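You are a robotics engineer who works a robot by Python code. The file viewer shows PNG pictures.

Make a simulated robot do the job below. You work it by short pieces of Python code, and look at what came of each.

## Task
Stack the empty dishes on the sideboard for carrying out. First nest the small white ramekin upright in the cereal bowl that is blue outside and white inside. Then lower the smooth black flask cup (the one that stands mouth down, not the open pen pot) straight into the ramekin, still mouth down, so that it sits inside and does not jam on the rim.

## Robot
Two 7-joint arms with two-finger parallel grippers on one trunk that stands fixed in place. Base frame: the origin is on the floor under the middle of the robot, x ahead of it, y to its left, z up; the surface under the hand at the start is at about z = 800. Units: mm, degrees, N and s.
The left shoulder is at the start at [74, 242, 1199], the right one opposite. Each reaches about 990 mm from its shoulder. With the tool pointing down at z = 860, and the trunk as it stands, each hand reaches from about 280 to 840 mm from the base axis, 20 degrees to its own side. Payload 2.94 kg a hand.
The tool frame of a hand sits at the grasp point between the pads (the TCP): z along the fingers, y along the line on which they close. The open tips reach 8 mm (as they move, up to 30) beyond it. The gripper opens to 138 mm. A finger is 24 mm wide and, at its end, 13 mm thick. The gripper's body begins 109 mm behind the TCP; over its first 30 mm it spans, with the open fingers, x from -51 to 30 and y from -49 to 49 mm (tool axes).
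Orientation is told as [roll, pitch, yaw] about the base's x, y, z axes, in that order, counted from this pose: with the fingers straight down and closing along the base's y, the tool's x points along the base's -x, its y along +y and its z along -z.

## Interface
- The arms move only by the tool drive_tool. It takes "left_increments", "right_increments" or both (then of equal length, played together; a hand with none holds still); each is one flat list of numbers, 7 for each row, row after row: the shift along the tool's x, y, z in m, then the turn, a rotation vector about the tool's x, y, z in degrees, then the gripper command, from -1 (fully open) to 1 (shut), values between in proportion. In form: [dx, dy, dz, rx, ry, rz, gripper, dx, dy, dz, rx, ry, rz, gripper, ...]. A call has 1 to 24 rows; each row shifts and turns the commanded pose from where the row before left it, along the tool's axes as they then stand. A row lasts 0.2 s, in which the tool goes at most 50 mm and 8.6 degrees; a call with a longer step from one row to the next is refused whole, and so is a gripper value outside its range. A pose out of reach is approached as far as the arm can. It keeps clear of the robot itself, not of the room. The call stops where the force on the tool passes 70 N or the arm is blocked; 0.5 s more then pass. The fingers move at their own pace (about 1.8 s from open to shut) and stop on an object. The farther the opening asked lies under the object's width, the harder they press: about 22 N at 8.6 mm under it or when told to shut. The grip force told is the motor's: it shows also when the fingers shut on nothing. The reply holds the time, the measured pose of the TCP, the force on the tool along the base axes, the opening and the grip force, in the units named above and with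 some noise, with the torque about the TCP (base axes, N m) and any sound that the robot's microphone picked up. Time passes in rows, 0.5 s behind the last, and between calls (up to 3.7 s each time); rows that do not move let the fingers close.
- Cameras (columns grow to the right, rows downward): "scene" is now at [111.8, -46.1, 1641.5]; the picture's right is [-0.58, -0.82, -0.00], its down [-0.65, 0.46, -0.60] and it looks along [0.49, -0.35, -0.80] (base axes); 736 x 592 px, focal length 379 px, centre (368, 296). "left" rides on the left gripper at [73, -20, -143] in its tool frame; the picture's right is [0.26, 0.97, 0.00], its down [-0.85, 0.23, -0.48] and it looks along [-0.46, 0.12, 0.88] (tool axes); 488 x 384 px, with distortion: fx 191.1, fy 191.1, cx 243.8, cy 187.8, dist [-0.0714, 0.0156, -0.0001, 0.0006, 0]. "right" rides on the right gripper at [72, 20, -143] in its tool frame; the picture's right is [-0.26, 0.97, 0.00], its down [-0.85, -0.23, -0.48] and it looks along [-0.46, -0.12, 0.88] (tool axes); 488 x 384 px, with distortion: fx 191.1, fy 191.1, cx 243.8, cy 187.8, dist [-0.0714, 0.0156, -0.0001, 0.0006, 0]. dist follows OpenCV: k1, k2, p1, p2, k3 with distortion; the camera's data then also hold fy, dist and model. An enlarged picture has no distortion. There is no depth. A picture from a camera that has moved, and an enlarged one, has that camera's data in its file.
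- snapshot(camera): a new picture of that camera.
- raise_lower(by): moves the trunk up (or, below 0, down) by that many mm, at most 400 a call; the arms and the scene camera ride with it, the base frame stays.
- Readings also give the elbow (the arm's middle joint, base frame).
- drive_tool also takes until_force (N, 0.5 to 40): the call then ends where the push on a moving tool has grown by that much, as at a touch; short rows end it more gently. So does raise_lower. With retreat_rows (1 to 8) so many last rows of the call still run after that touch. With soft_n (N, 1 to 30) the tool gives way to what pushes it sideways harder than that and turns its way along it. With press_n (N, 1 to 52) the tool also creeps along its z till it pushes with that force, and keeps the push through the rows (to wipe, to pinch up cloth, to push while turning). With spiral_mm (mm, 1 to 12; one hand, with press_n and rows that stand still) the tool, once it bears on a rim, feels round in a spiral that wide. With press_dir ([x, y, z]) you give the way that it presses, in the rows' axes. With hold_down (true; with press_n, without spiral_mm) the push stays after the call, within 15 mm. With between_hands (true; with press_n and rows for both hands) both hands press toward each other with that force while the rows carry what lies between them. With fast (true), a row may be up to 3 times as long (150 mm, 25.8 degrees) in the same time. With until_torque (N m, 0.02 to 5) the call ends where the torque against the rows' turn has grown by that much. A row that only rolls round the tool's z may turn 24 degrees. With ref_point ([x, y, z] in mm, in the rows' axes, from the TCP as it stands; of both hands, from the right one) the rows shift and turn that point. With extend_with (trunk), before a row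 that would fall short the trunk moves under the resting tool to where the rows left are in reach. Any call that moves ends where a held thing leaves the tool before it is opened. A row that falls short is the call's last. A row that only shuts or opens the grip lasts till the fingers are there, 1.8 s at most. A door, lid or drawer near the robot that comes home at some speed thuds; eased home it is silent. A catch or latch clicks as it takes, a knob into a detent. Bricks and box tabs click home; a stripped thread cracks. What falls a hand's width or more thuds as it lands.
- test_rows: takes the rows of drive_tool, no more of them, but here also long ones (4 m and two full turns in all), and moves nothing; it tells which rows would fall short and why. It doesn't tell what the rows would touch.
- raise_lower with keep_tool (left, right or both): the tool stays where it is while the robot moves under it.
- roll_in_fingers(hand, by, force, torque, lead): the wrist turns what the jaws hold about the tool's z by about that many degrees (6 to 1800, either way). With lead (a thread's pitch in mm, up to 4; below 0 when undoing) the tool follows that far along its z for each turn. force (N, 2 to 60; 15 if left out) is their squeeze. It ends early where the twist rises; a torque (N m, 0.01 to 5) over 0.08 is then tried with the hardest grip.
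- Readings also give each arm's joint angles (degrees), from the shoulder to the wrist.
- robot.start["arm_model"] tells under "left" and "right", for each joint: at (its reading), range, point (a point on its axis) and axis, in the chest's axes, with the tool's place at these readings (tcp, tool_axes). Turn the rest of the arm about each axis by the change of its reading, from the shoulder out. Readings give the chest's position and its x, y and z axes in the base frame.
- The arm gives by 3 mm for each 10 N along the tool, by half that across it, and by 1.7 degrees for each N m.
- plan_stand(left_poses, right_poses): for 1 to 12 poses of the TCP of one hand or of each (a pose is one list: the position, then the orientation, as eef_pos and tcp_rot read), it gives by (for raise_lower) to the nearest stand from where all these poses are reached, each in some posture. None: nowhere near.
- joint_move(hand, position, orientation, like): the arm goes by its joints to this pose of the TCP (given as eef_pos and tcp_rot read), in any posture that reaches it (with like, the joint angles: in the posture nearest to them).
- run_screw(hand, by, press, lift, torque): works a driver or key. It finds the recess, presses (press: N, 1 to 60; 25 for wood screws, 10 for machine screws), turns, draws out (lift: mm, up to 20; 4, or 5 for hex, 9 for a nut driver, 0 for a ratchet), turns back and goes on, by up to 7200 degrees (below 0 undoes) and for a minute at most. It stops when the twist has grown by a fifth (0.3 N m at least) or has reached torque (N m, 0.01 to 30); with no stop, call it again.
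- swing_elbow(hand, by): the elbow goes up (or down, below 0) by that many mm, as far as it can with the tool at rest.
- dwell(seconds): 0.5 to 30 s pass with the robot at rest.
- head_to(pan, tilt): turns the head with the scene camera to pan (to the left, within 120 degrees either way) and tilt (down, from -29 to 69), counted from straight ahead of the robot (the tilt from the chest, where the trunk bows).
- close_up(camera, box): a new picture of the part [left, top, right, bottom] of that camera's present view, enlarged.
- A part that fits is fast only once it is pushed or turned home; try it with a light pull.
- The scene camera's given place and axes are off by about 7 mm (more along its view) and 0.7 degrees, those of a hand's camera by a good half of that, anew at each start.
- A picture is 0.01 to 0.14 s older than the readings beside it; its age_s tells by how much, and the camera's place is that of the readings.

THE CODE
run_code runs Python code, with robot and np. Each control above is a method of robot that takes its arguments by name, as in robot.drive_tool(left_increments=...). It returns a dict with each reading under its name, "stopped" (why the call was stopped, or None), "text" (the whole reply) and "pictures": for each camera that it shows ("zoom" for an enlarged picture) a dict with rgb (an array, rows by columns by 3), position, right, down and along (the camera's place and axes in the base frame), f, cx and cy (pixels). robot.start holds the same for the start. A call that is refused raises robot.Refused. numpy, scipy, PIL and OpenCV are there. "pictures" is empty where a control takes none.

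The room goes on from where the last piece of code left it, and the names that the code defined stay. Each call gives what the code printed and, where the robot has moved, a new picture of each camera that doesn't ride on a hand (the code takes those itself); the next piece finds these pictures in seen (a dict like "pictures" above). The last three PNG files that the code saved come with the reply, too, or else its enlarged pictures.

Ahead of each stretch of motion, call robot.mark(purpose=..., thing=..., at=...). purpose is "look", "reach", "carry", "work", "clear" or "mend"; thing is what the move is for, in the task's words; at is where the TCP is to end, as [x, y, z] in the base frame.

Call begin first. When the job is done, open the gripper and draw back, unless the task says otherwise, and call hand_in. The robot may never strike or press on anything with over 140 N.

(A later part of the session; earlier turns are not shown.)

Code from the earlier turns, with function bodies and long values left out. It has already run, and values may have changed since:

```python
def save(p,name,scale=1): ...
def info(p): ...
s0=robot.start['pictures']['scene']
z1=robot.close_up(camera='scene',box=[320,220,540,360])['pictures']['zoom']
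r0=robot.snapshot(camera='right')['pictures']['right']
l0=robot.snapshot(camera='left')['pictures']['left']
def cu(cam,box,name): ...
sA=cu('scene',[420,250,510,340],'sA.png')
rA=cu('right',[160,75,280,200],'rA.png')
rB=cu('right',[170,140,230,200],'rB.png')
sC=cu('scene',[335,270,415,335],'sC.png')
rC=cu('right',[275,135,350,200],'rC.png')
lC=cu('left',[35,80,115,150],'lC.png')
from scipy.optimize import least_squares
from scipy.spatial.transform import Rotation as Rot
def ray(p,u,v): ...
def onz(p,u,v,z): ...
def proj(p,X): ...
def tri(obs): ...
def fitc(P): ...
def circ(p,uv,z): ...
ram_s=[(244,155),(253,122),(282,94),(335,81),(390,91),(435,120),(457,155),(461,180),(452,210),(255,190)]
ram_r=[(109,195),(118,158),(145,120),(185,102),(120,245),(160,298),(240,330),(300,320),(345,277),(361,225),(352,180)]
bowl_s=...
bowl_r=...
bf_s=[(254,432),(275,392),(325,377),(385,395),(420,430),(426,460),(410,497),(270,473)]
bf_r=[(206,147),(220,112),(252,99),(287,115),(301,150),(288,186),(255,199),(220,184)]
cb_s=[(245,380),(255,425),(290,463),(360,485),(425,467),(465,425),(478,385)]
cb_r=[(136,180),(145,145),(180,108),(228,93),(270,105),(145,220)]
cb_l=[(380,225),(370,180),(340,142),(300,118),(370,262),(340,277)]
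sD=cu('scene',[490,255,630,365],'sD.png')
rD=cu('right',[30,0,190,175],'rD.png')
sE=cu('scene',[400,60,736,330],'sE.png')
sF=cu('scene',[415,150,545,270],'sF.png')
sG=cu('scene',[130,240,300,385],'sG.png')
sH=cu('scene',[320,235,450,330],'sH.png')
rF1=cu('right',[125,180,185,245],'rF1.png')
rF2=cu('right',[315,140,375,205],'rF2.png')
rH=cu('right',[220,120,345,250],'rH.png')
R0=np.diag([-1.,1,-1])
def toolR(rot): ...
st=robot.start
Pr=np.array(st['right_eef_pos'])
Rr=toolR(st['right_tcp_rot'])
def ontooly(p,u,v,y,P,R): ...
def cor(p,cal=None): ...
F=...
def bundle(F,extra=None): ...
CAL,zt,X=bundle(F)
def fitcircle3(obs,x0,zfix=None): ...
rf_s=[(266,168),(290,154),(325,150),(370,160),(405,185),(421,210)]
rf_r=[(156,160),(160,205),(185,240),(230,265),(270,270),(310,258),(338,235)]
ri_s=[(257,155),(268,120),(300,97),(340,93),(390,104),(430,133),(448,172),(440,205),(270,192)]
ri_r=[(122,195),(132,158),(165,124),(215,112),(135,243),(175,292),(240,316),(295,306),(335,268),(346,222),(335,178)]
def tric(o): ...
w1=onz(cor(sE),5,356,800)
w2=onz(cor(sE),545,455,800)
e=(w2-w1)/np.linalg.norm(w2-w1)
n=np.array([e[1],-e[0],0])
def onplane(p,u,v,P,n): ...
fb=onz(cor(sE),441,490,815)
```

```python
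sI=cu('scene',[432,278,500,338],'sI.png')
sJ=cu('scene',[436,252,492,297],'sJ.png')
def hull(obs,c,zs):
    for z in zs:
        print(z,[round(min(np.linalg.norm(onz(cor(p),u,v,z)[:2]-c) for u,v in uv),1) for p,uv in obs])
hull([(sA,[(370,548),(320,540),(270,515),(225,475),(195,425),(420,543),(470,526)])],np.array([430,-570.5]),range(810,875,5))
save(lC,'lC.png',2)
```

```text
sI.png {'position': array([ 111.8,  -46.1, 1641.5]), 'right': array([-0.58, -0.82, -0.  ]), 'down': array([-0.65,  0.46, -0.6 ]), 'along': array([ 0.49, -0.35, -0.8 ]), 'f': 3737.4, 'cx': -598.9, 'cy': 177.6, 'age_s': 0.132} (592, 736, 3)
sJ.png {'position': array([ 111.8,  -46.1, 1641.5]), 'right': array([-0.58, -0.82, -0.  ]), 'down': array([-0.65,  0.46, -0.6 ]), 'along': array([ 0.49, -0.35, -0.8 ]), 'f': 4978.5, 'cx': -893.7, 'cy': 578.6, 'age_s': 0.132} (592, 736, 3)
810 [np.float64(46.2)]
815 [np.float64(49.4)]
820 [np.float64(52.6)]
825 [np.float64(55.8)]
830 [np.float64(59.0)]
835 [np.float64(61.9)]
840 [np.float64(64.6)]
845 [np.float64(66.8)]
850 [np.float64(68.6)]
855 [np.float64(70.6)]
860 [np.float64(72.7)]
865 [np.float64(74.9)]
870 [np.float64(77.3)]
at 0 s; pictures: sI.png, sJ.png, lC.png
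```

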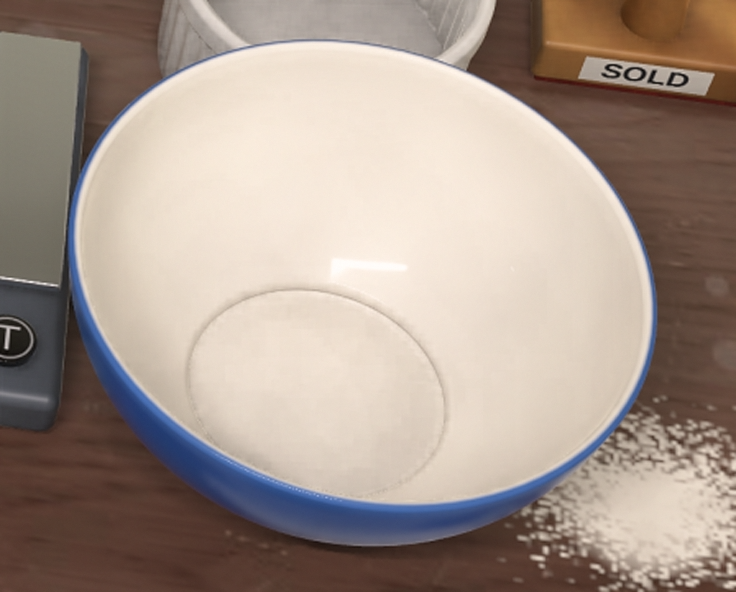

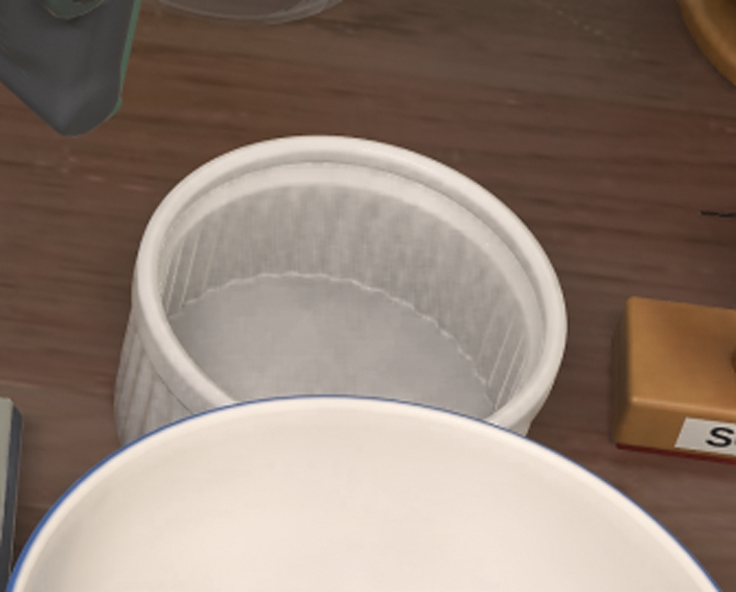

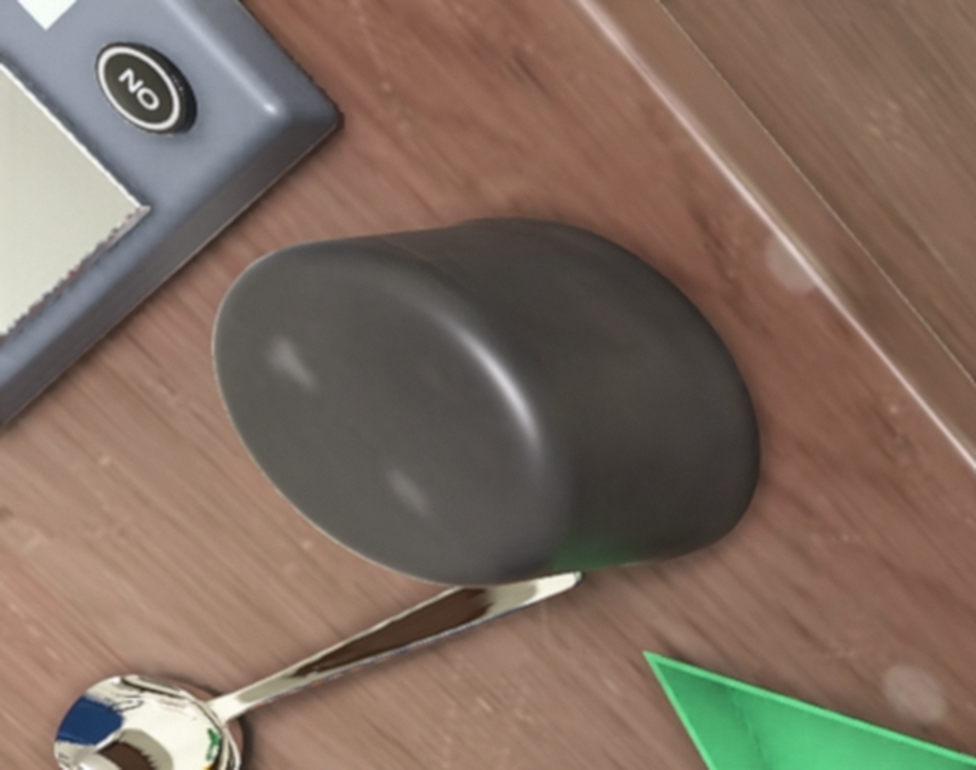

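```python
last=dict(robot.start)
def G(w): return float(np.clip(1-w/69.,-1,1))
def pose(): return np.array(last['right_eef_pos'],float),toolR(last['right_tcp_rot'])
def rows_from(way,P=None,R=None):
    if P is None: P,R=pose()
    out=[]
    for p,r,g in way:
        d=R.T@(np.array(p)-P)/1000.; rv=np.degrees(Rot.from_matrix(R.T@r).as_rotvec())
        out+=[*map(float,d),*map(float,rv),float(g)]; P=np.array(p,float);R=r
    return out
def bez(C,t):
    C=[np.array(c,float) for c in C]
    while len(C)>1: C=[a*(1-t)+b*t for a,b in zip(C[:-1],C[1:])]
    return C[0]
def path(ctrl,R1,w0,w1,n,P=None,R=None):
    if P is None: P,R=pose()
    ts=np.linspace(0,1,400); pts=np.array([bez([P]+list(ctrl),t) for t in ts])
    L=np.r_[0,np.cumsum(np.linalg.norm(np.diff(pts,axis=0),axis=1))]
    rv=Rot.from_matrix(R.T@R1).as_rotvec(); way=[]
    for i in range(1,n+1):
        u=i/n; s=u*u*(3-2*u)
        p=np.array([np.interp(s*L[-1],L,pts[:,k]) for k in range(3)])
        way.append((p,R@Rot.from_rotvec(rv*s).as_matrix(),G(w0+(w1-w0)*s)))
    return way
def show(r):
    for k in ['stopped','t','right_eef_pos','right_tcp_rot','right_force','right_ft_torque','right_grip_width','right_grasp_force','right_joint angles','right_elbow','chest position']:
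        print(k,r.get(k))
    for k in r:
        if k not in robot.start: print(k,r[k])
def drive(way,**kw):
    global last
    r=robot.drive_tool(right_increments=rows_from(way),**kw); last=r; show(r); return r
RG=toolR([0,0,-60])
tgt=[520.4,-654.1,905]
way=path([[450,-530,1000],[520.4,-654.1,985],tgt],RG,138,106,14)
for p,_,g in way: print(p,g)
print(robot.test_rows(right_increments=rows_from(way))['text'])
print(robot.test_rows(right_increments=rows_from([(tgt,RG,0),([520,-654,855],RG,0),([520,-654,945],RG,0),([430,-570,945],RG,0),([430,-570,870],RG,0),([430,-570,930],RG,0),([582,-395,930],RG,0),([582,-395,865],RG,0)]))['text'])
```

```text
[ 446.85 -526.1  1103.41] -0.99323953183758
[ 447.58 -527.22 1092.86] -0.974310220982803
[ 449.67 -530.66 1077.05] -0.9452402078843958
[ 454.01 -538.02 1058.03] -0.9080576329910848
[ 461.03 -550.11 1038.18] -0.864790636751595
[ 470.32 -566.26 1019.25] -0.8174673596146533
[ 480.98 -584.88 1001.69] -0.7681159420289856
[ 491.99 -604.16  985.08] -0.7187645244433176
[ 502.33 -622.3   968.64] -0.671441247306376
[ 510.94 -637.44  951.71] -0.6281742510668864
[ 516.8  -647.76  934.58] -0.590991676173575
[ 519.6  -652.7   919.31] -0.561921663075168
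[ 520.35 -654.    908.8 ] -0.5429923522203912
[ 520.4 -654.1  905. ] -0.536231884057971
every row is in reach
every row is in reach
at 0 s; pictures: scene
```

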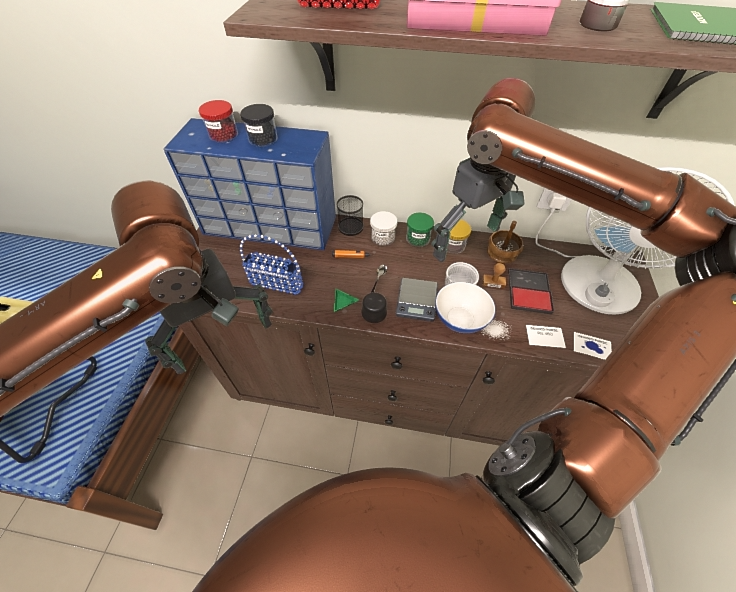

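```python
robot.mark(purpose='reach',thing='small white ramekin',at=[520.4,-654.1,857])
r=drive(way)
def cu(cam,box,name=None,scale=1):
    rr=robot.close_up(camera=cam,box=box); p=rr['pictures']['zoom']; p['cam']=cam[0]
    if name: save(p,name,scale)
    return p
def snap(cam,name=None,scale=1):
    rr=robot.snapshot(camera=cam); p=rr['pictures'][cam]; p['cam']=cam[0]
    if name: save(p,name,scale)
    return p
r1=snap('right','r1.png',2); print(info(r1))
s1=cu('scene',[410,220,520,320],'s1.png'); print(info(s1))
P1,R1=pose()
```

```text
stopped None
t 4.0
right_eef_pos [519.6, -654.0, 904.2]
right_tcp_rot [0.0, 0.1, -60.0]
right_force [0.3, 0.2, 0.0]
right_ft_torque [0.02, -0.03, 0.0]
right_grip_width 106.9
right_grasp_force 0.0
right_joint angles [31.8, 85.9, -25.9, 87.7, 88.0, -89.5, 68.5]
right_elbow [160.0, -611.7, 1166.7]
chest position [31.9, -0.0, 1179.7]
right joints allow a turn about the tool's z of [100.0, -240.0]
{'position': array([ 502. , -582.4, 1047. ]), 'right': array([ 0.97,  0.26, -0.  ]), 'down': array([ 0.23, -0.85,  0.47]), 'along': array([ 0.12, -0.46, -0.88]), 'f': 191.1, 'cx': 243.8, 'cy': 187.8, 'fy': 191.1, 'dist': array([-0.07,  0.02, -0.  ,  0.  ,  0.  ]), 'model': 'radial', 'age_s': 0.134, 'cam': 'r'}
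{'position': array([ 111.8,  -46.2, 1641.5]), 'right': array([-0.58, -0.82, -0.  ]), 'down': array([-0.65,  0.46, -0.6 ]), 'along': array([ 0.49, -0.35, -0.8 ]), 'f': 2242.5, 'cx': -206.2, 'cy': 449.9, 'age_s': 0.132, 'cam': 's'}
at 4 s; pictures: scene, r1.png, s1.png
```

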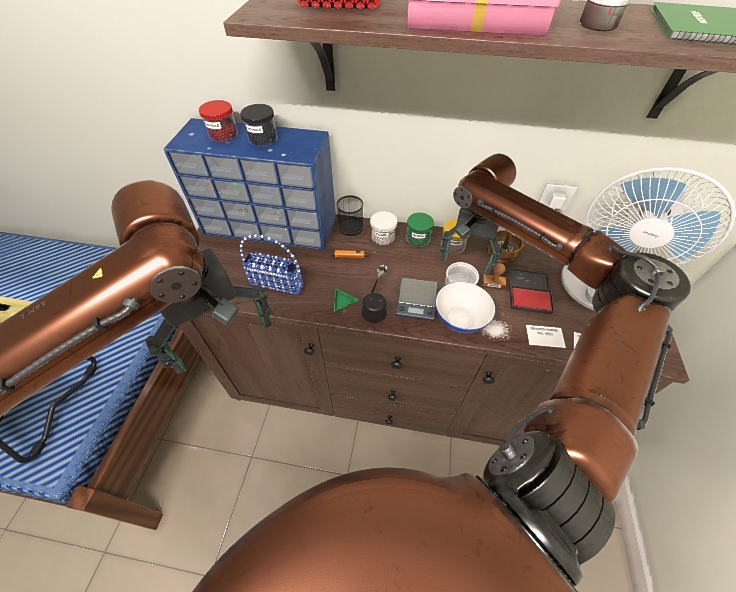

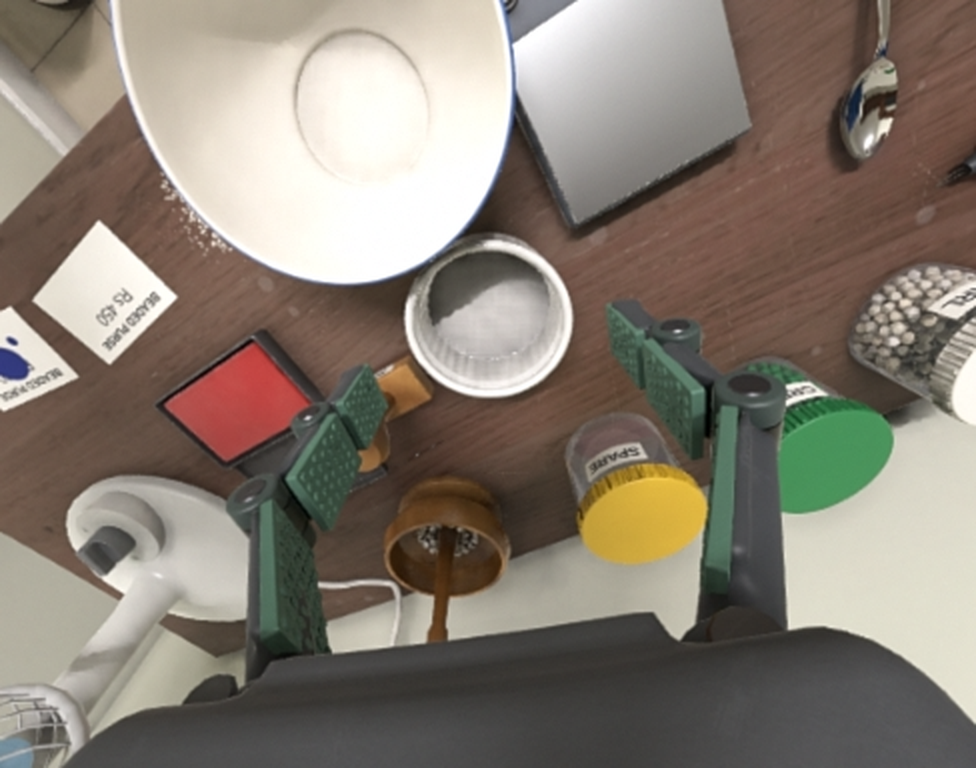

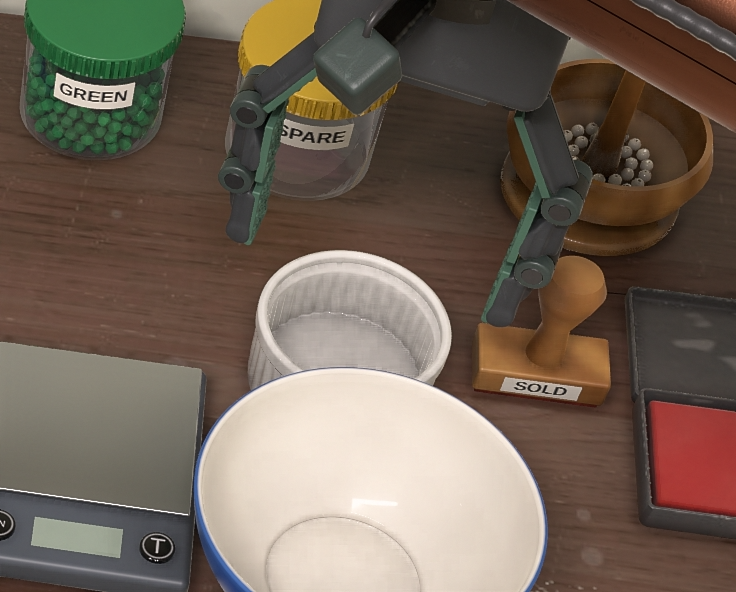

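```python
r1a=cu('right',[165,100,335,220],'r1a.png',2)
r1b=cu('right',[0,90,170,240],'r1b.png',2)
r1c=cu('right',[250,0,488,150],'r1c.png',2)
```

```text
at 4 s; pictures: r1a.png, r1b.png, r1c.png
```

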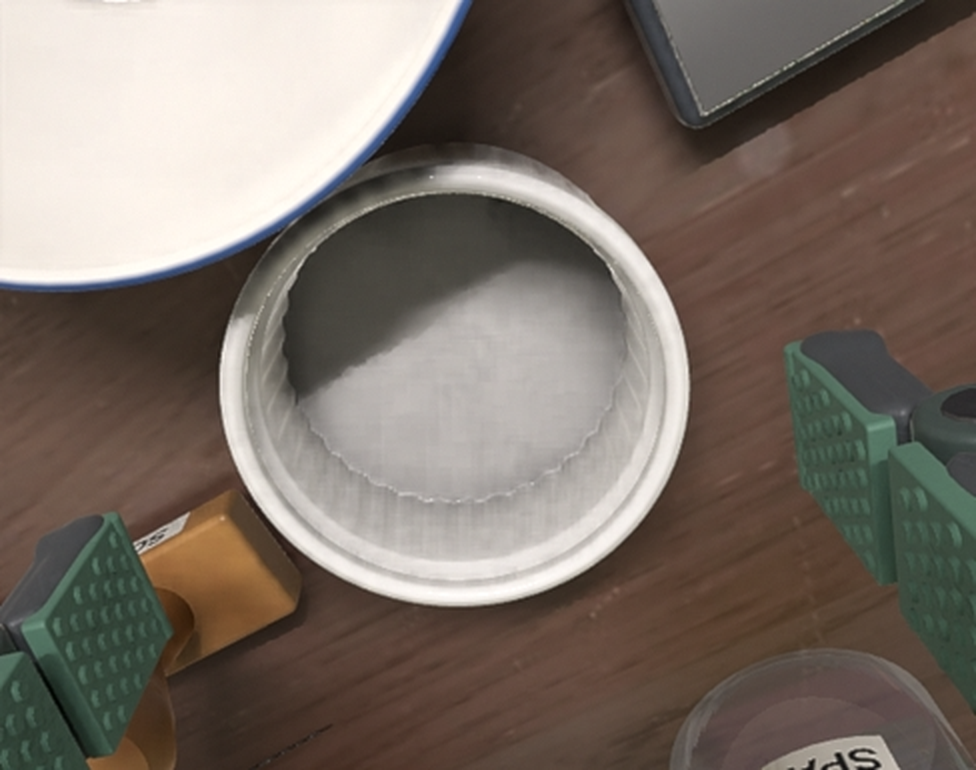

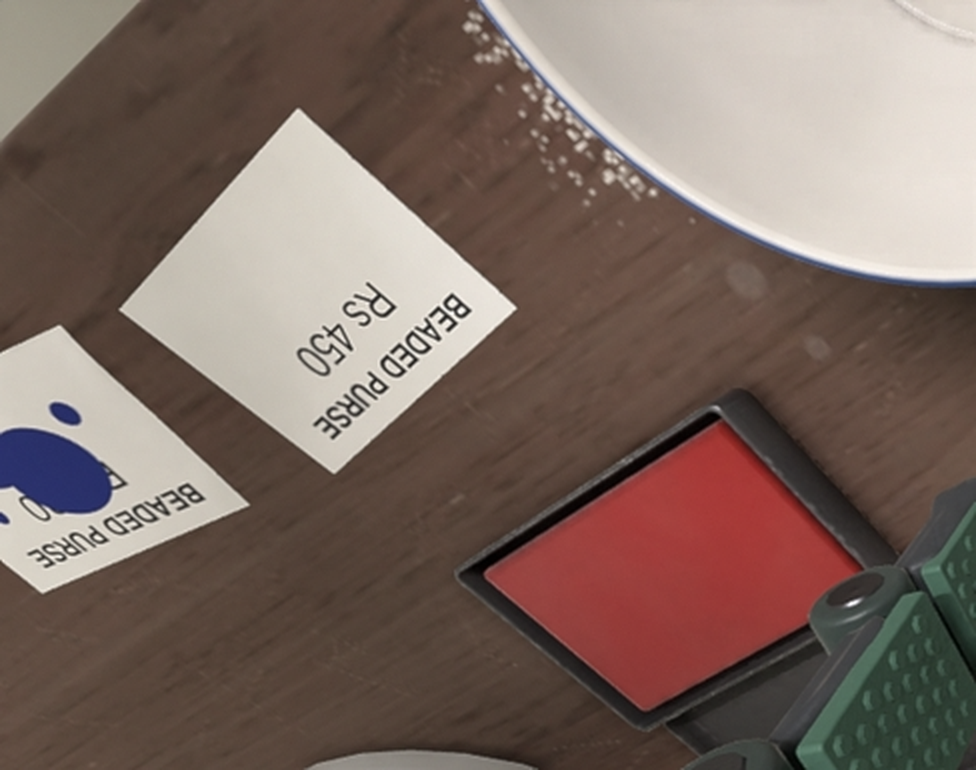

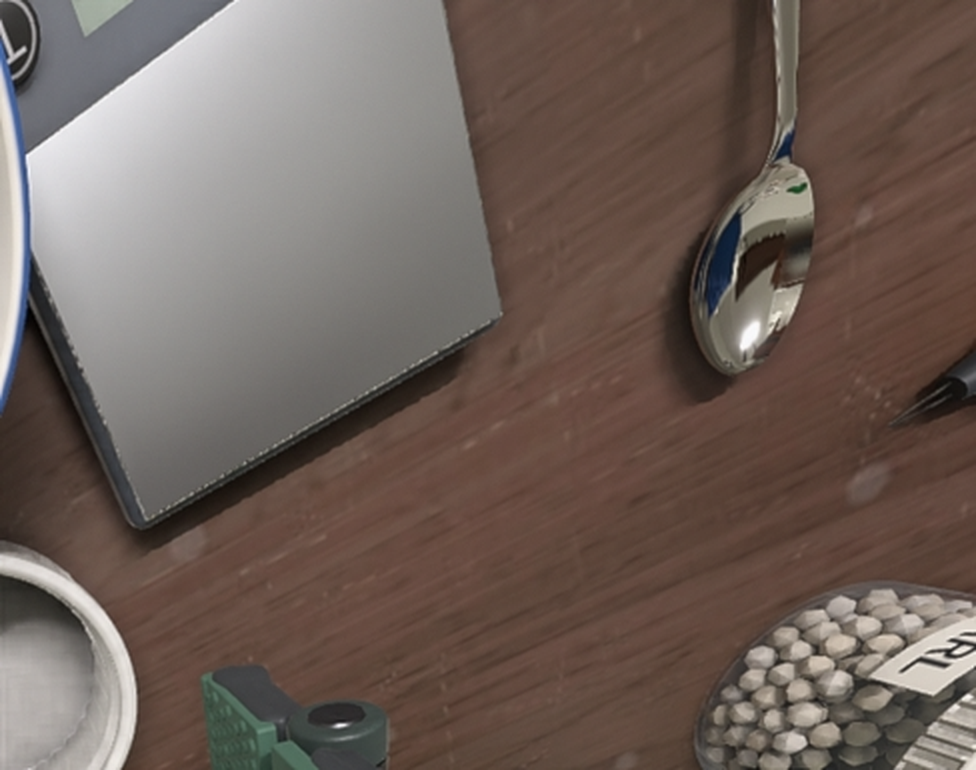

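```python
def h(p,u,v): return (p,u/2,v/2)
def H(uv): return [(u/2,v/2) for u,v in uv]
F['T_p1'].append(h(r1b,517,308));F['T_p2'].append(h(r1b,335,474));F['T_p3'].append(h(r1b,120,309));F['T_p4'].append(h(r1b,298,108))
F['T_q1'].append(h(r1b,249,505));F['T_q2'].append(h(r1b,60,325));F['T_q3'].append(h(r1b,65.5,413.5))
F['T_s4'].append(h(r1b,745,280));F['T_s1'].append(h(r1c,869,483))
F['pl1'].append(h(r1c,502,316));F['pl3']=[(sH,662,294),h(rH,171,329),h(r1c,146,522)]
F['d3']=[(sH,587,447),h(rH,352,167),h(r1c,86,35)]
PADS=[(r1a,P1,R1,106.9,[(119,515),(172,633),(42,657),(110,752)],[(786,348),(800,484),(868,435),(879,581)]),
      (None,Pr,Rr,138.1,[(607,150),(739,400),(385,422),(565,688)],[(270,160),(286,468),(528,338),(530,696)])]
def padpts(cal):
    out=[]
    for p,P,R,w,a,b in PADS:
        pa,pb=(p,p) if p is not None else (rF1,rF2)
        out.append((np.array([ontooly(cor(pa,cal),u/2,v/2,-w/2,P,R) for u,v in a]),np.array([ontooly(cor(pb,cal),u/2,v/2,w/2,P,R) for u,v in b])))
    return out
CAL,zt,X=bundle(F)
print(padpts(CAL))
def ex(cal):
    r=[]
    for A,B in padpts(cal):
        r.append((A[:2,2].mean()-B[:2,2].mean())/1.5); r.append((A[:2,0].mean()+B[:2,0].mean())/2/0.8)
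    return r
CAL,zt,X=bundle(F,ex)
print(padpts(CAL))
ram_r1=H([(220,380),(232,455),(280,535),(360,588),(455,606),(550,585),(630,530),(680,445),(689,380),(670,295),(620,228),(240,295),(275,240)])
ri_r1=H([(249,380),(262,315),(300,255),(370,208),(455,193),(540,211),(610,262),(650,325),(661,385),(648,455),(600,525),(530,567),(455,580),(370,563),(300,515),(260,450)])
rf_r1=H([(286,340),(297,400),(335,455),(400,494),(460,501),(520,490),(580,452),(618,385),(627,330)])
bowl_r1=H([(111,20),(128,100),(165,175),(225,240),(290,276),(350,286),(410,273),(470,227),(505,160),(516,80),(510,20)])
bf_r1=H([(295,100),(308,55),(355,29),(405,55),(429,120),(412,165),(370,184),(320,163)])
print('ram',fitcircle3([(sA,ram_s),(rB,ram_r),(r1a,ram_r1)],[520,-650,845,90]),circ(cor(r1a),ram_r1,845))
print('ram inner',fitcircle3([(sA,ri_s),(rB,ri_r),(r1a,ri_r1)],[520,-650,845,80]),circ(cor(r1a),ri_r1,845))
print('ram floor',fitcircle3([(sA,rf_s),(rB,rf_r),(r1a,rf_r1)],[520,-650,805,70]),circ(cor(r1a),rf_r1,806))
print('bowl',fitcircle3([(sA,bowl_s),(rA,bowl_r),(r1,bowl_r1)],[430,-570,875,150]))
print('bowlfloor',fitcircle3([(sA,bf_s),(rA,bf_r),(r1,bf_r1)],[430,-570,805,70]))
print('cupbase',fitcircle3([(sC,cb_s),(rC,cb_r),(lC,cb_l)],[580,-390,800,70]), X['spot1'],X['spot2'])
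def ontoolx(p,u,v,x,P,R):
    o,d=ray(p,u,v); o=R.T@(o-P); d=R.T@d; return o+d*(x-o[0])/d[0]
print('scene tips',ontoolx(cor(s1),251,244,12,P1,R1),ontoolx(cor(s1),483,321,12,P1,R1),'knuckles',ontoolx(cor(s1),234,179,14,P1,R1),ontoolx(cor(s1),534,275,14,P1,R1))
print('tri tips',[R1.T@(tric(o)[0]-P1) for o in [[(s1,251,244),h(r1a,786,348)],[(s1,483,321),h(r1a,119,515)]]])
```

```text
cost 25.098981689691453 n 71 zt 802.3110359435145 2.568916455779321
{'s': array([ 2.54, -5.21, -7.63,  0.16, -0.1 ,  0.02]), 'r': array([-1.49, -1.5 ,  5.06,  0.08,  0.02, -0.07]), 'l': array([-3.3 , -0.2 , -2.08,  0.19, -0.45, -0.19])}
[2.76 2.76 2.73 0.15 0.16 0.16 0.67 1.35 2.26 0.12 0.1  0.18 1.76 1.8  2.65 0.2  0.21 0.17]
[(array([[  9.56, -53.45,  16.44],
       [-13.46, -53.45,  15.77],
       [  8.11, -53.45, -22.02],
       [-11.24, -53.45, -18.4 ]]), array([[ 10.44,  53.45,  14.67],
       [-13.3 ,  53.45,  16.51],
       [ 11.35,  53.45, -20.91],
       [ -9.69,  53.45, -20.09]])), (array([[ 12.39, -69.05,   1.74],
       [-10.58, -69.05,   1.3 ],
       [ 13.42, -69.05, -32.37],
       [ -9.03, -69.05, -31.66]]), array([[  9.86,  69.05,   6.87],
       [-14.51,  69.05,   7.44],
       [ 11.5 ,  69.05, -28.65],
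       [-11.7 ,  69.05, -28.73]]))]
cost 31.605545151834942 n 75 zt 802.5382378655615 2.547848819178876
{'s': array([ 3.26, -4.65, -8.46,  0.17, -0.17, -0.04]), 'r': array([-1.48, -2.14,  4.38,  0.  ,  0.08, -0.13]), 'l': array([-2.87, -0.25, -2.44,  0.2 , -0.41, -0.22])}
[2.67 2.71 2.62 0.15 0.15 0.15 0.4  1.22 2.15 0.08 0.09 0.17 1.72 1.79 2.63 0.2  0.21 0.17]
[(array([[  9.81, -53.45,  16.81],
       [-13.35, -53.45,  16.18],
       [  8.41, -53.45, -21.84],
       [-11.07, -53.45, -18.18]]), array([[ 11.73,  53.45,  12.78],
       [-11.69,  53.45,  14.42],
       [ 12.68,  53.45, -22.42],
       [ -8.1 ,  53.45, -21.74]])), (array([[ 12.69, -69.05,   1.93],
       [-10.4 , -69.05,   1.51],
       [ 13.78, -69.05, -32.32],
       [ -8.79, -69.05, -31.6 ]]), array([[ 11.01,  69.05,   5.52],
       [-13.14,  69.05,   5.96],
       [ 12.68,  69.05, -29.75],
       [-10.32,  69.05, -29.93]]))]
ram (array([ 520.1, -655.2,  846.8,   90.8]), 0.4) (array([ 520.3, -655.7]), np.float64(91.6), 0.17)
ram inner (array([ 520.1, -655.3,  845.4,   80.4]), 0.49) (array([ 520.2, -655.1]), np.float64(80.2), 0.21)
ram floor (array([ 521.1, -656.5,  807.9,   77.1]), 0.55) (array([ 520.9, -656.4]), np.float64(77.9), 0.23)
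bowl (array([ 430.3, -572.3,  870.9,  149.5]), 0.94)
bowlfloor (array([ 430. , -571.8,  812.7,   68.9]), 0.55)
cupbase (array([ 581.3, -397.2,  802.7,   69. ]), 0.52) [ 592.37 -392.76  856.92] [ 572.18 -409.75  857.71]
scene tips [12.   53.02 13.95] [ 12.   -54.96  14.85] knuckles [ 14.    66.69 -24.36] [ 14.   -68.11 -24.07]
tri tips [array([11.01, 53.48, 14.82]), array([  8.72, -54.76,  18.72])]
at 4 s; pictures: none, as the robot has not moved
```

```python
way=path([[520.2,-655.5,854]],RG,106,102,6)
r=drive(way,until_force=8)
if not r['stopped']:
    r=robot.drive_tool(right_increments=[0,0,0,0,0,0,G(78)]*2); last=r; show(r)
r2=cu('right',[150,90,340,260],'r2.png',2)
s2=cu('scene',[425,235,505,305],'s2.png')
P2,R2=pose()
```

```text
stopped None
t 6.5
right_eef_pos [519.9, -654.3, 855.0]
right_tcp_rot [0.0, 0.2, -60.0]
right_force [-0.7, -0.7, -1.2]
right_ft_torque [-0.01, 0.01, -0.03]
right_grip_width 103.8
right_grasp_force 0.1
right_joint angles [29.6, 82.6, -27.5, 86.0, 85.0, -85.8, 67.8]
right_elbow [166.4, -608.2, 1144.7]
chest position [31.9, -0.0, 1179.7]
right joints allow a turn about the tool's z of [100.0, -240.0]
stopped None
t 7.5
right_eef_pos [522.3, -655.4, 856.3]
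right_tcp_rot [0.1, 0.0, -59.9]
right_force [-0.6, 0.4, -0.7]
right_ft_torque [-0.03, -0.02, 0.01]
right_grip_width 87.6
right_grasp_force 20.3
right_joint angles [29.4, 82.7, -27.4, 86.3, 84.8, -85.4, 67.9]
right_elbow [165.9, -607.3, 1143.3]
chest position [31.9, -0.0, 1179.7]
left_mean force [-0.05, -0.12, -0.03]
right_mean force [-0.2, 0.35, -0.01]
right joints allow a turn about the tool's z of [100.0, -240.0]
at 7 s; pictures: scene, r2.png, s2.png
```

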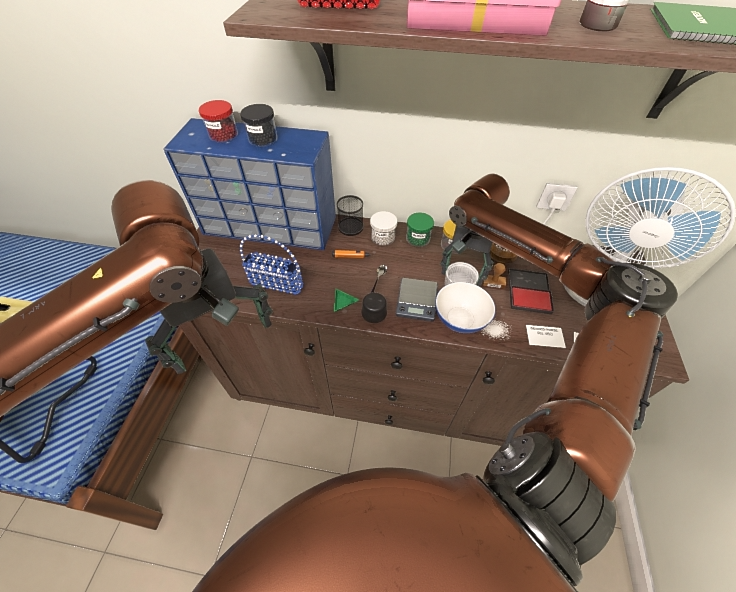

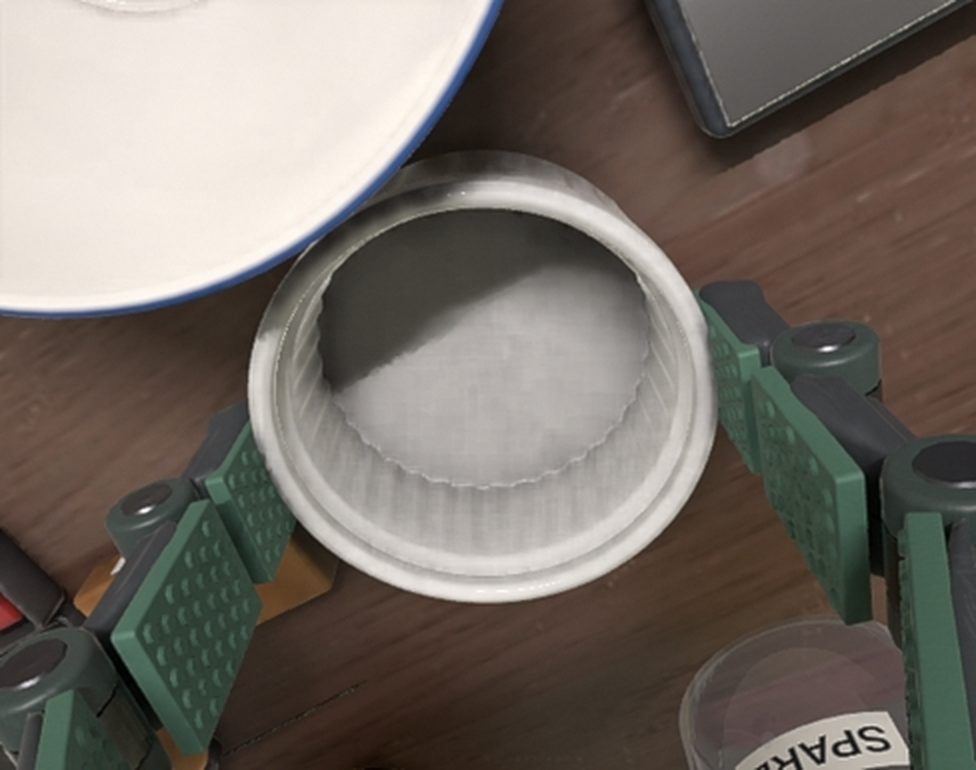

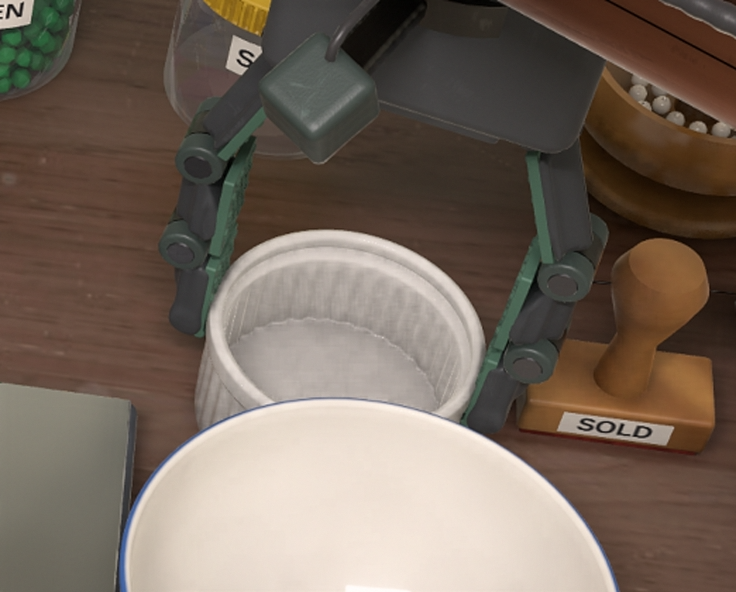

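```python
for i in range(3):
    rr=robot.snapshot(camera='right'); print(rr.get('t'),rr.get('right_eef_pos'),rr.get('right_tcp_rot'),rr['pictures']['right']['position'])
print(rr['text'])
for p,P,R in [(r0,Pr,Rr),(r1,P1,R1),(r1a,P1,R1),(r2,P2,R2)]: print(p['position'],R.T@(p['position']-P))
ram_r2=H([(248,375),(262,452),(310,530),(390,584),(490,602),(590,580),(670,518),(712,435),(705,315),(660,245),(600,203),(262,312),(300,255)])
ri_r2=H([(277,375),(292,305),(335,252),(400,218),(480,207),(560,222),(630,262),(677,320),(692,385),(680,455),(635,520),(560,565),(490,576),(400,560),(330,513),(288,445)])
print(circ(cor(r2),ram_r2,846.8),circ(cor(r2),ri_r2,845.4))
print('ram',fitcircle3([(sA,ram_s),(rB,ram_r),(r1a,ram_r1),(r2,ram_r2)],[520,-650,845,90]))
print('scene tips',ontoolx(cor(s2),204,336,12,P2,R2),ontoolx(cor(s2),463,426,12,P2,R2), ontoolx(cor(s2),170,317,10,P2,R2),ontoolx(cor(s2),506,418,10,P2,R2))
```

```text
None None None [ 502.1 -584.2  997.8]
None None None [ 502.1 -584.2  997.8]
None None None [ 502.1 -584.2  997.8]
taken
[ 374.2 -506.9 1249.8] [  72.5   19.  -142.6]
[ 502.  -582.4 1047. ] [  71.06   20.56 -142.68]
[ 502.  -582.4 1047. ] [  71.06   20.56 -142.68]
[ 502.1 -584.2  997.8] [  71.73   18.48 -141.47]
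(array([ 520.6, -655.3]), np.float64(91.0), 0.3) (array([ 520.4, -655. ]), np.float64(80.7), 0.58)
ram (array([ 520.3, -655.3,  846.6,   90.9]), 0.41)
scene tips [12.   42.06 20.45] [ 12.   -46.45  21.99] [10.   54.8  19.09] [ 10.   -58.27  13.91]
at 7 s; pictures: none, as the robot has not moved
```

```python
CT=np.array([72.2,19.6,-142.7])
def camM(p):
    M=np.stack([p['right'],p['down'],p['along']],1); u,_,vt=np.linalg.svd(M); return u@vt
MT=Rot.from_matrix([Rr.T@camM(r0),R1.T@camM(r1),R2.T@camM(r2)]).mean().as_matrix()
def pose_of(p):
    R=camM(p)@MT.T; return np.array(p['position'])-R@CT,R
def pose(): return pose_of(robot.snapshot(camera='right')['pictures']['right'])
def eul(R): return Rot.from_matrix(R@R0.T).as_euler('xyz',degrees=True)
for p in [r0,r1,r2]: P,R=pose_of(p); print(P,eul(R))
P2,R2=pose()
off=np.array([520.5,-655.2])-P2[:2]; print('offset',off)
B=np.array([430.2,-572.1])
T=np.r_[B-off,P2[2]+50]
way=path([P2+[12,-11,25],P2+[14,-13,125],P2+[0,0,125],np.r_[T[:2],P2[2]+115],np.r_[T[:2],P2[2]+100],T],RG,78,78,18)
for p,_,g in way:
    d=np.linalg.norm(p[:2]+off-B); print(p,'bottom',round(802.5+p[2]-P2[2],1),'d',round(d,1))
```

```text
[ 446.25 -526.52 1107.03] [ 0.02  0.05 -0.04]
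[ 520.87 -654.47  904.14] [ -0.08   0.15 -59.91]
[ 521.78 -656.52  855.17] [  0.17  -0.1  -59.94]
offset [-1.28  1.32]
[ 522.63 -657.3   857.14] bottom 804.5 d 123.9
[ 524.5  -659.02  863.11] bottom 810.4 d 126.4
[ 526.52 -660.88  872.89] bottom 820.2 d 129.1
[ 528.09 -662.33  886.04] bottom 833.4 d 131.3
[ 528.62 -662.83  901.97] bottom 849.3 d 132.0
[ 527.15 -661.48  919.89] bottom 867.2 d 130.0
[ 522.07 -656.81  938.2 ] bottom 885.5 d 123.1
[ 511.89 -647.45  953.37] bottom 900.7 d 109.3
[ 497.76 -634.44  962.13] bottom 909.5 d 90.1
[ 482.33 -620.23  964.95] bottom 912.3 d 69.1
[ 467.17 -606.27  963.43] bottom 910.8 d 48.5
[ 453.25 -593.46  958.29] bottom 905.6 d 29.6
[ 441.75 -582.88  949.38] bottom 896.7 d 14.0
[ 434.6  -576.29  936.9 ] bottom 884.2 d 4.2
[ 432.04 -573.94  924.08] bottom 871.4 d 0.8
[ 431.53 -573.47  913.94] bottom 861.3 d 0.1
[ 431.48 -573.42  907.45] bottom 854.8 d 0.0
[ 431.48 -573.42  905.17] bottom 852.5 d 0.0
at 7 s; pictures: none, as the robot has not moved
```

```python
robot.mark(purpose='carry',thing='small white ramekin into the cereal bowl',at=[431.5,-573.4,870])
r=drive(way)
r3=cu('right',[125,60,365,270],'r3.png',2)
s3=cu('scene',[425,265,515,340],'s3.png')
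P3,R3=pose(); print(P3,eul(R3))
```

```text
stopped stopped in row 10 (right hand): the held thing left the tool; the commanded pose is now the measured one
t 9.7
right_eef_pos [496.6, -632.3, 963.0]
right_tcp_rot [0.0, -0.1, -59.9]
right_force [-1.4, 0.0, 0.8]
right_ft_torque [-0.01, 0.0, -0.02]
right_grip_width 77.9
right_grasp_force 0.0
right_joint angles [29.3, 94.0, -21.9, 96.1, 94.9, -90.6, 72.9]
right_elbow [138.8, -611.0, 1215.4]
chest position [32.0, -0.0, 1179.7]
right joints allow a turn about the tool's z of [100.0, -240.0]
stopped in row 10 (right hand) the held thing left the tool; the commanded pose is now the measured one
[ 497.51 -633.18  962.58] [  0.02  -0.15 -59.87]
at 10 s; pictures: scene, r3.png, s3.png
```

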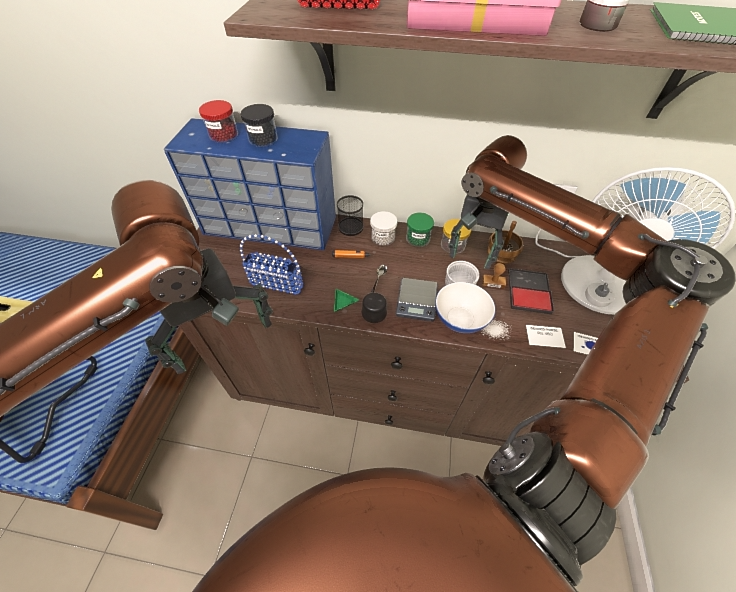

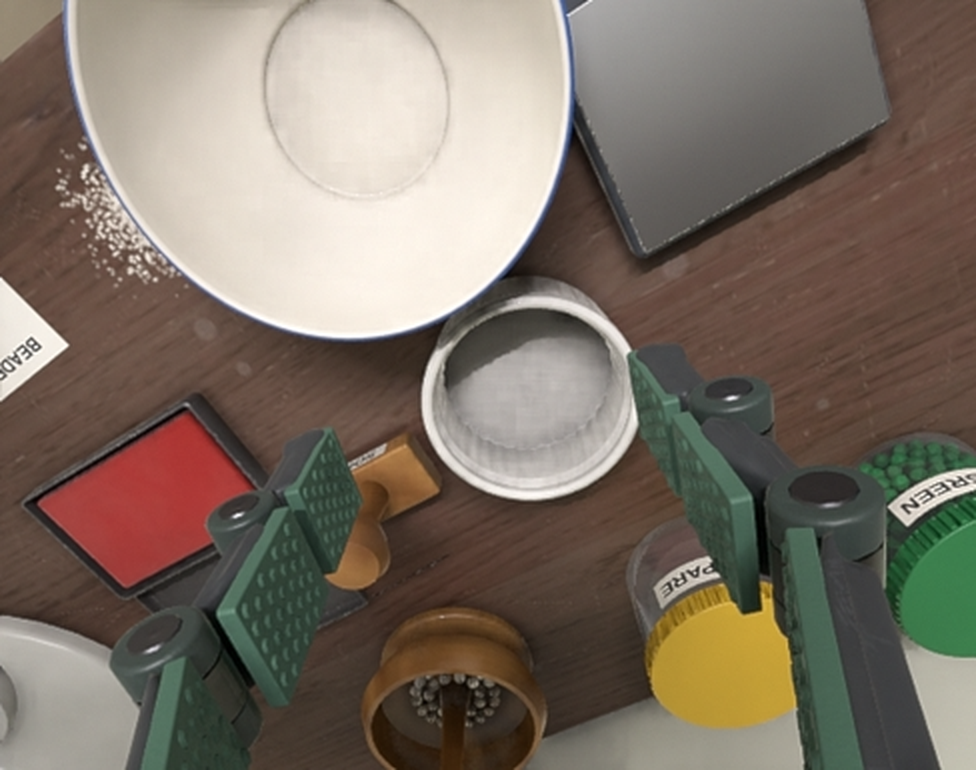

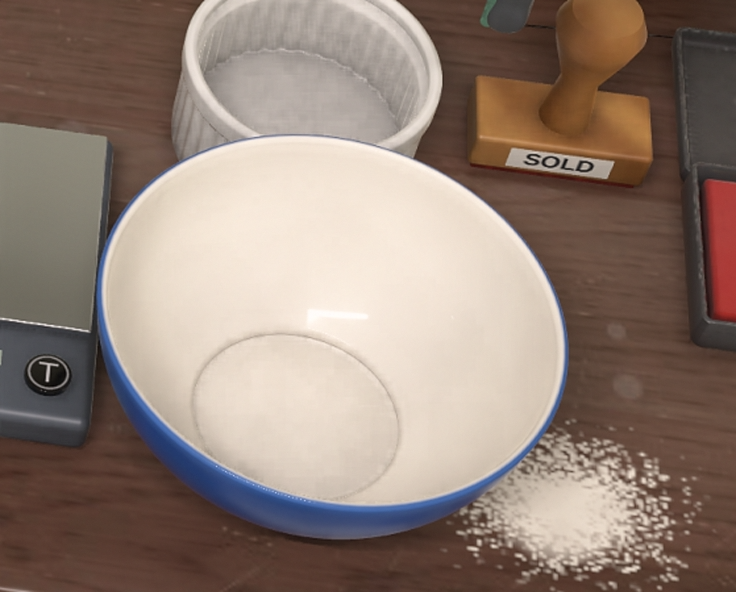

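```python
print(r['text'])
s3b=cu('scene',[420,250,510,340],'s3b.png')
s3c=cu('scene',[430,185,520,270],'s3c.png')
r3b=cu('right',[215,120,300,210],'r3b.png',2)
ram_r3=H([(421,395),(432,445),(470,485),(530,500),(585,485),(622,452),(620,335),(585,304),(430,355)])
print(circ(cor(r3),ram_r3,846.8))
bowl_r3=H([(63,20),(80,130),(130,225),(220,305),(350,341),(460,310),(535,230),(575,100),(568,15)])
print(circ(cor(r3),bowl_r3,871),circ(cor(r1),bowl_r1,871))
```

```text
t: 9.7
left_eef_pos: [509.6, -31.4, 1096.3]
left_tcp_rot: [0.1, 0.1, 0.2]
left_force: [1.0, -0.7, 0.2]
left_ft_torque: [0.0, 0.07, 0.01]
left_grip_width: 137.8
left_grasp_force: 0.0
left_joint angles: [95.5, 33.5, -53.5, 106.4, 101.1, -107.7, 95.1]
left_elbow: [443.3, 304.0, 1242.3]
right_eef_pos: [496.6, -632.3, 963.0]
right_tcp_rot: [0.0, -0.1, -59.9]
right_force: [-1.4, 0.0, 0.8]
right_ft_torque: [-0.01, 0.0, -0.02]
right_grip_width: 77.9
right_grasp_force: 0.0
right_joint angles: [29.3, 94.0, -21.9, 96.1, 94.9, -90.6, 72.9]
right_elbow: [138.8, -611.0, 1215.4]
right joints allow a turn about the tool's z of: [100.0, -240.0]
trunk travel left (down, up): [-351.0, 384.0]
chest position: [32.0, -0.0, 1179.7]
chest axes: [[0.9964, 0.0001, -0.0851], [-0.0001, 1.0, 0.0004], [0.0851, -0.0004, 0.9964]]
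head pan, tilt: [-35.1, 52.9]
stopped in row 10 (right hand): the held thing left the tool; the commanded pose is now the measured one
(array([ 523.2, -659.5]), np.float64(90.6), 0.32)
(array([ 429.5, -571.4]), np.float64(150.5), 0.41) (array([ 430.7, -571.6]), np.float64(150.1), 0.32)
at 10 s; pictures: s3b.png, s3c.png, r3b.png
```

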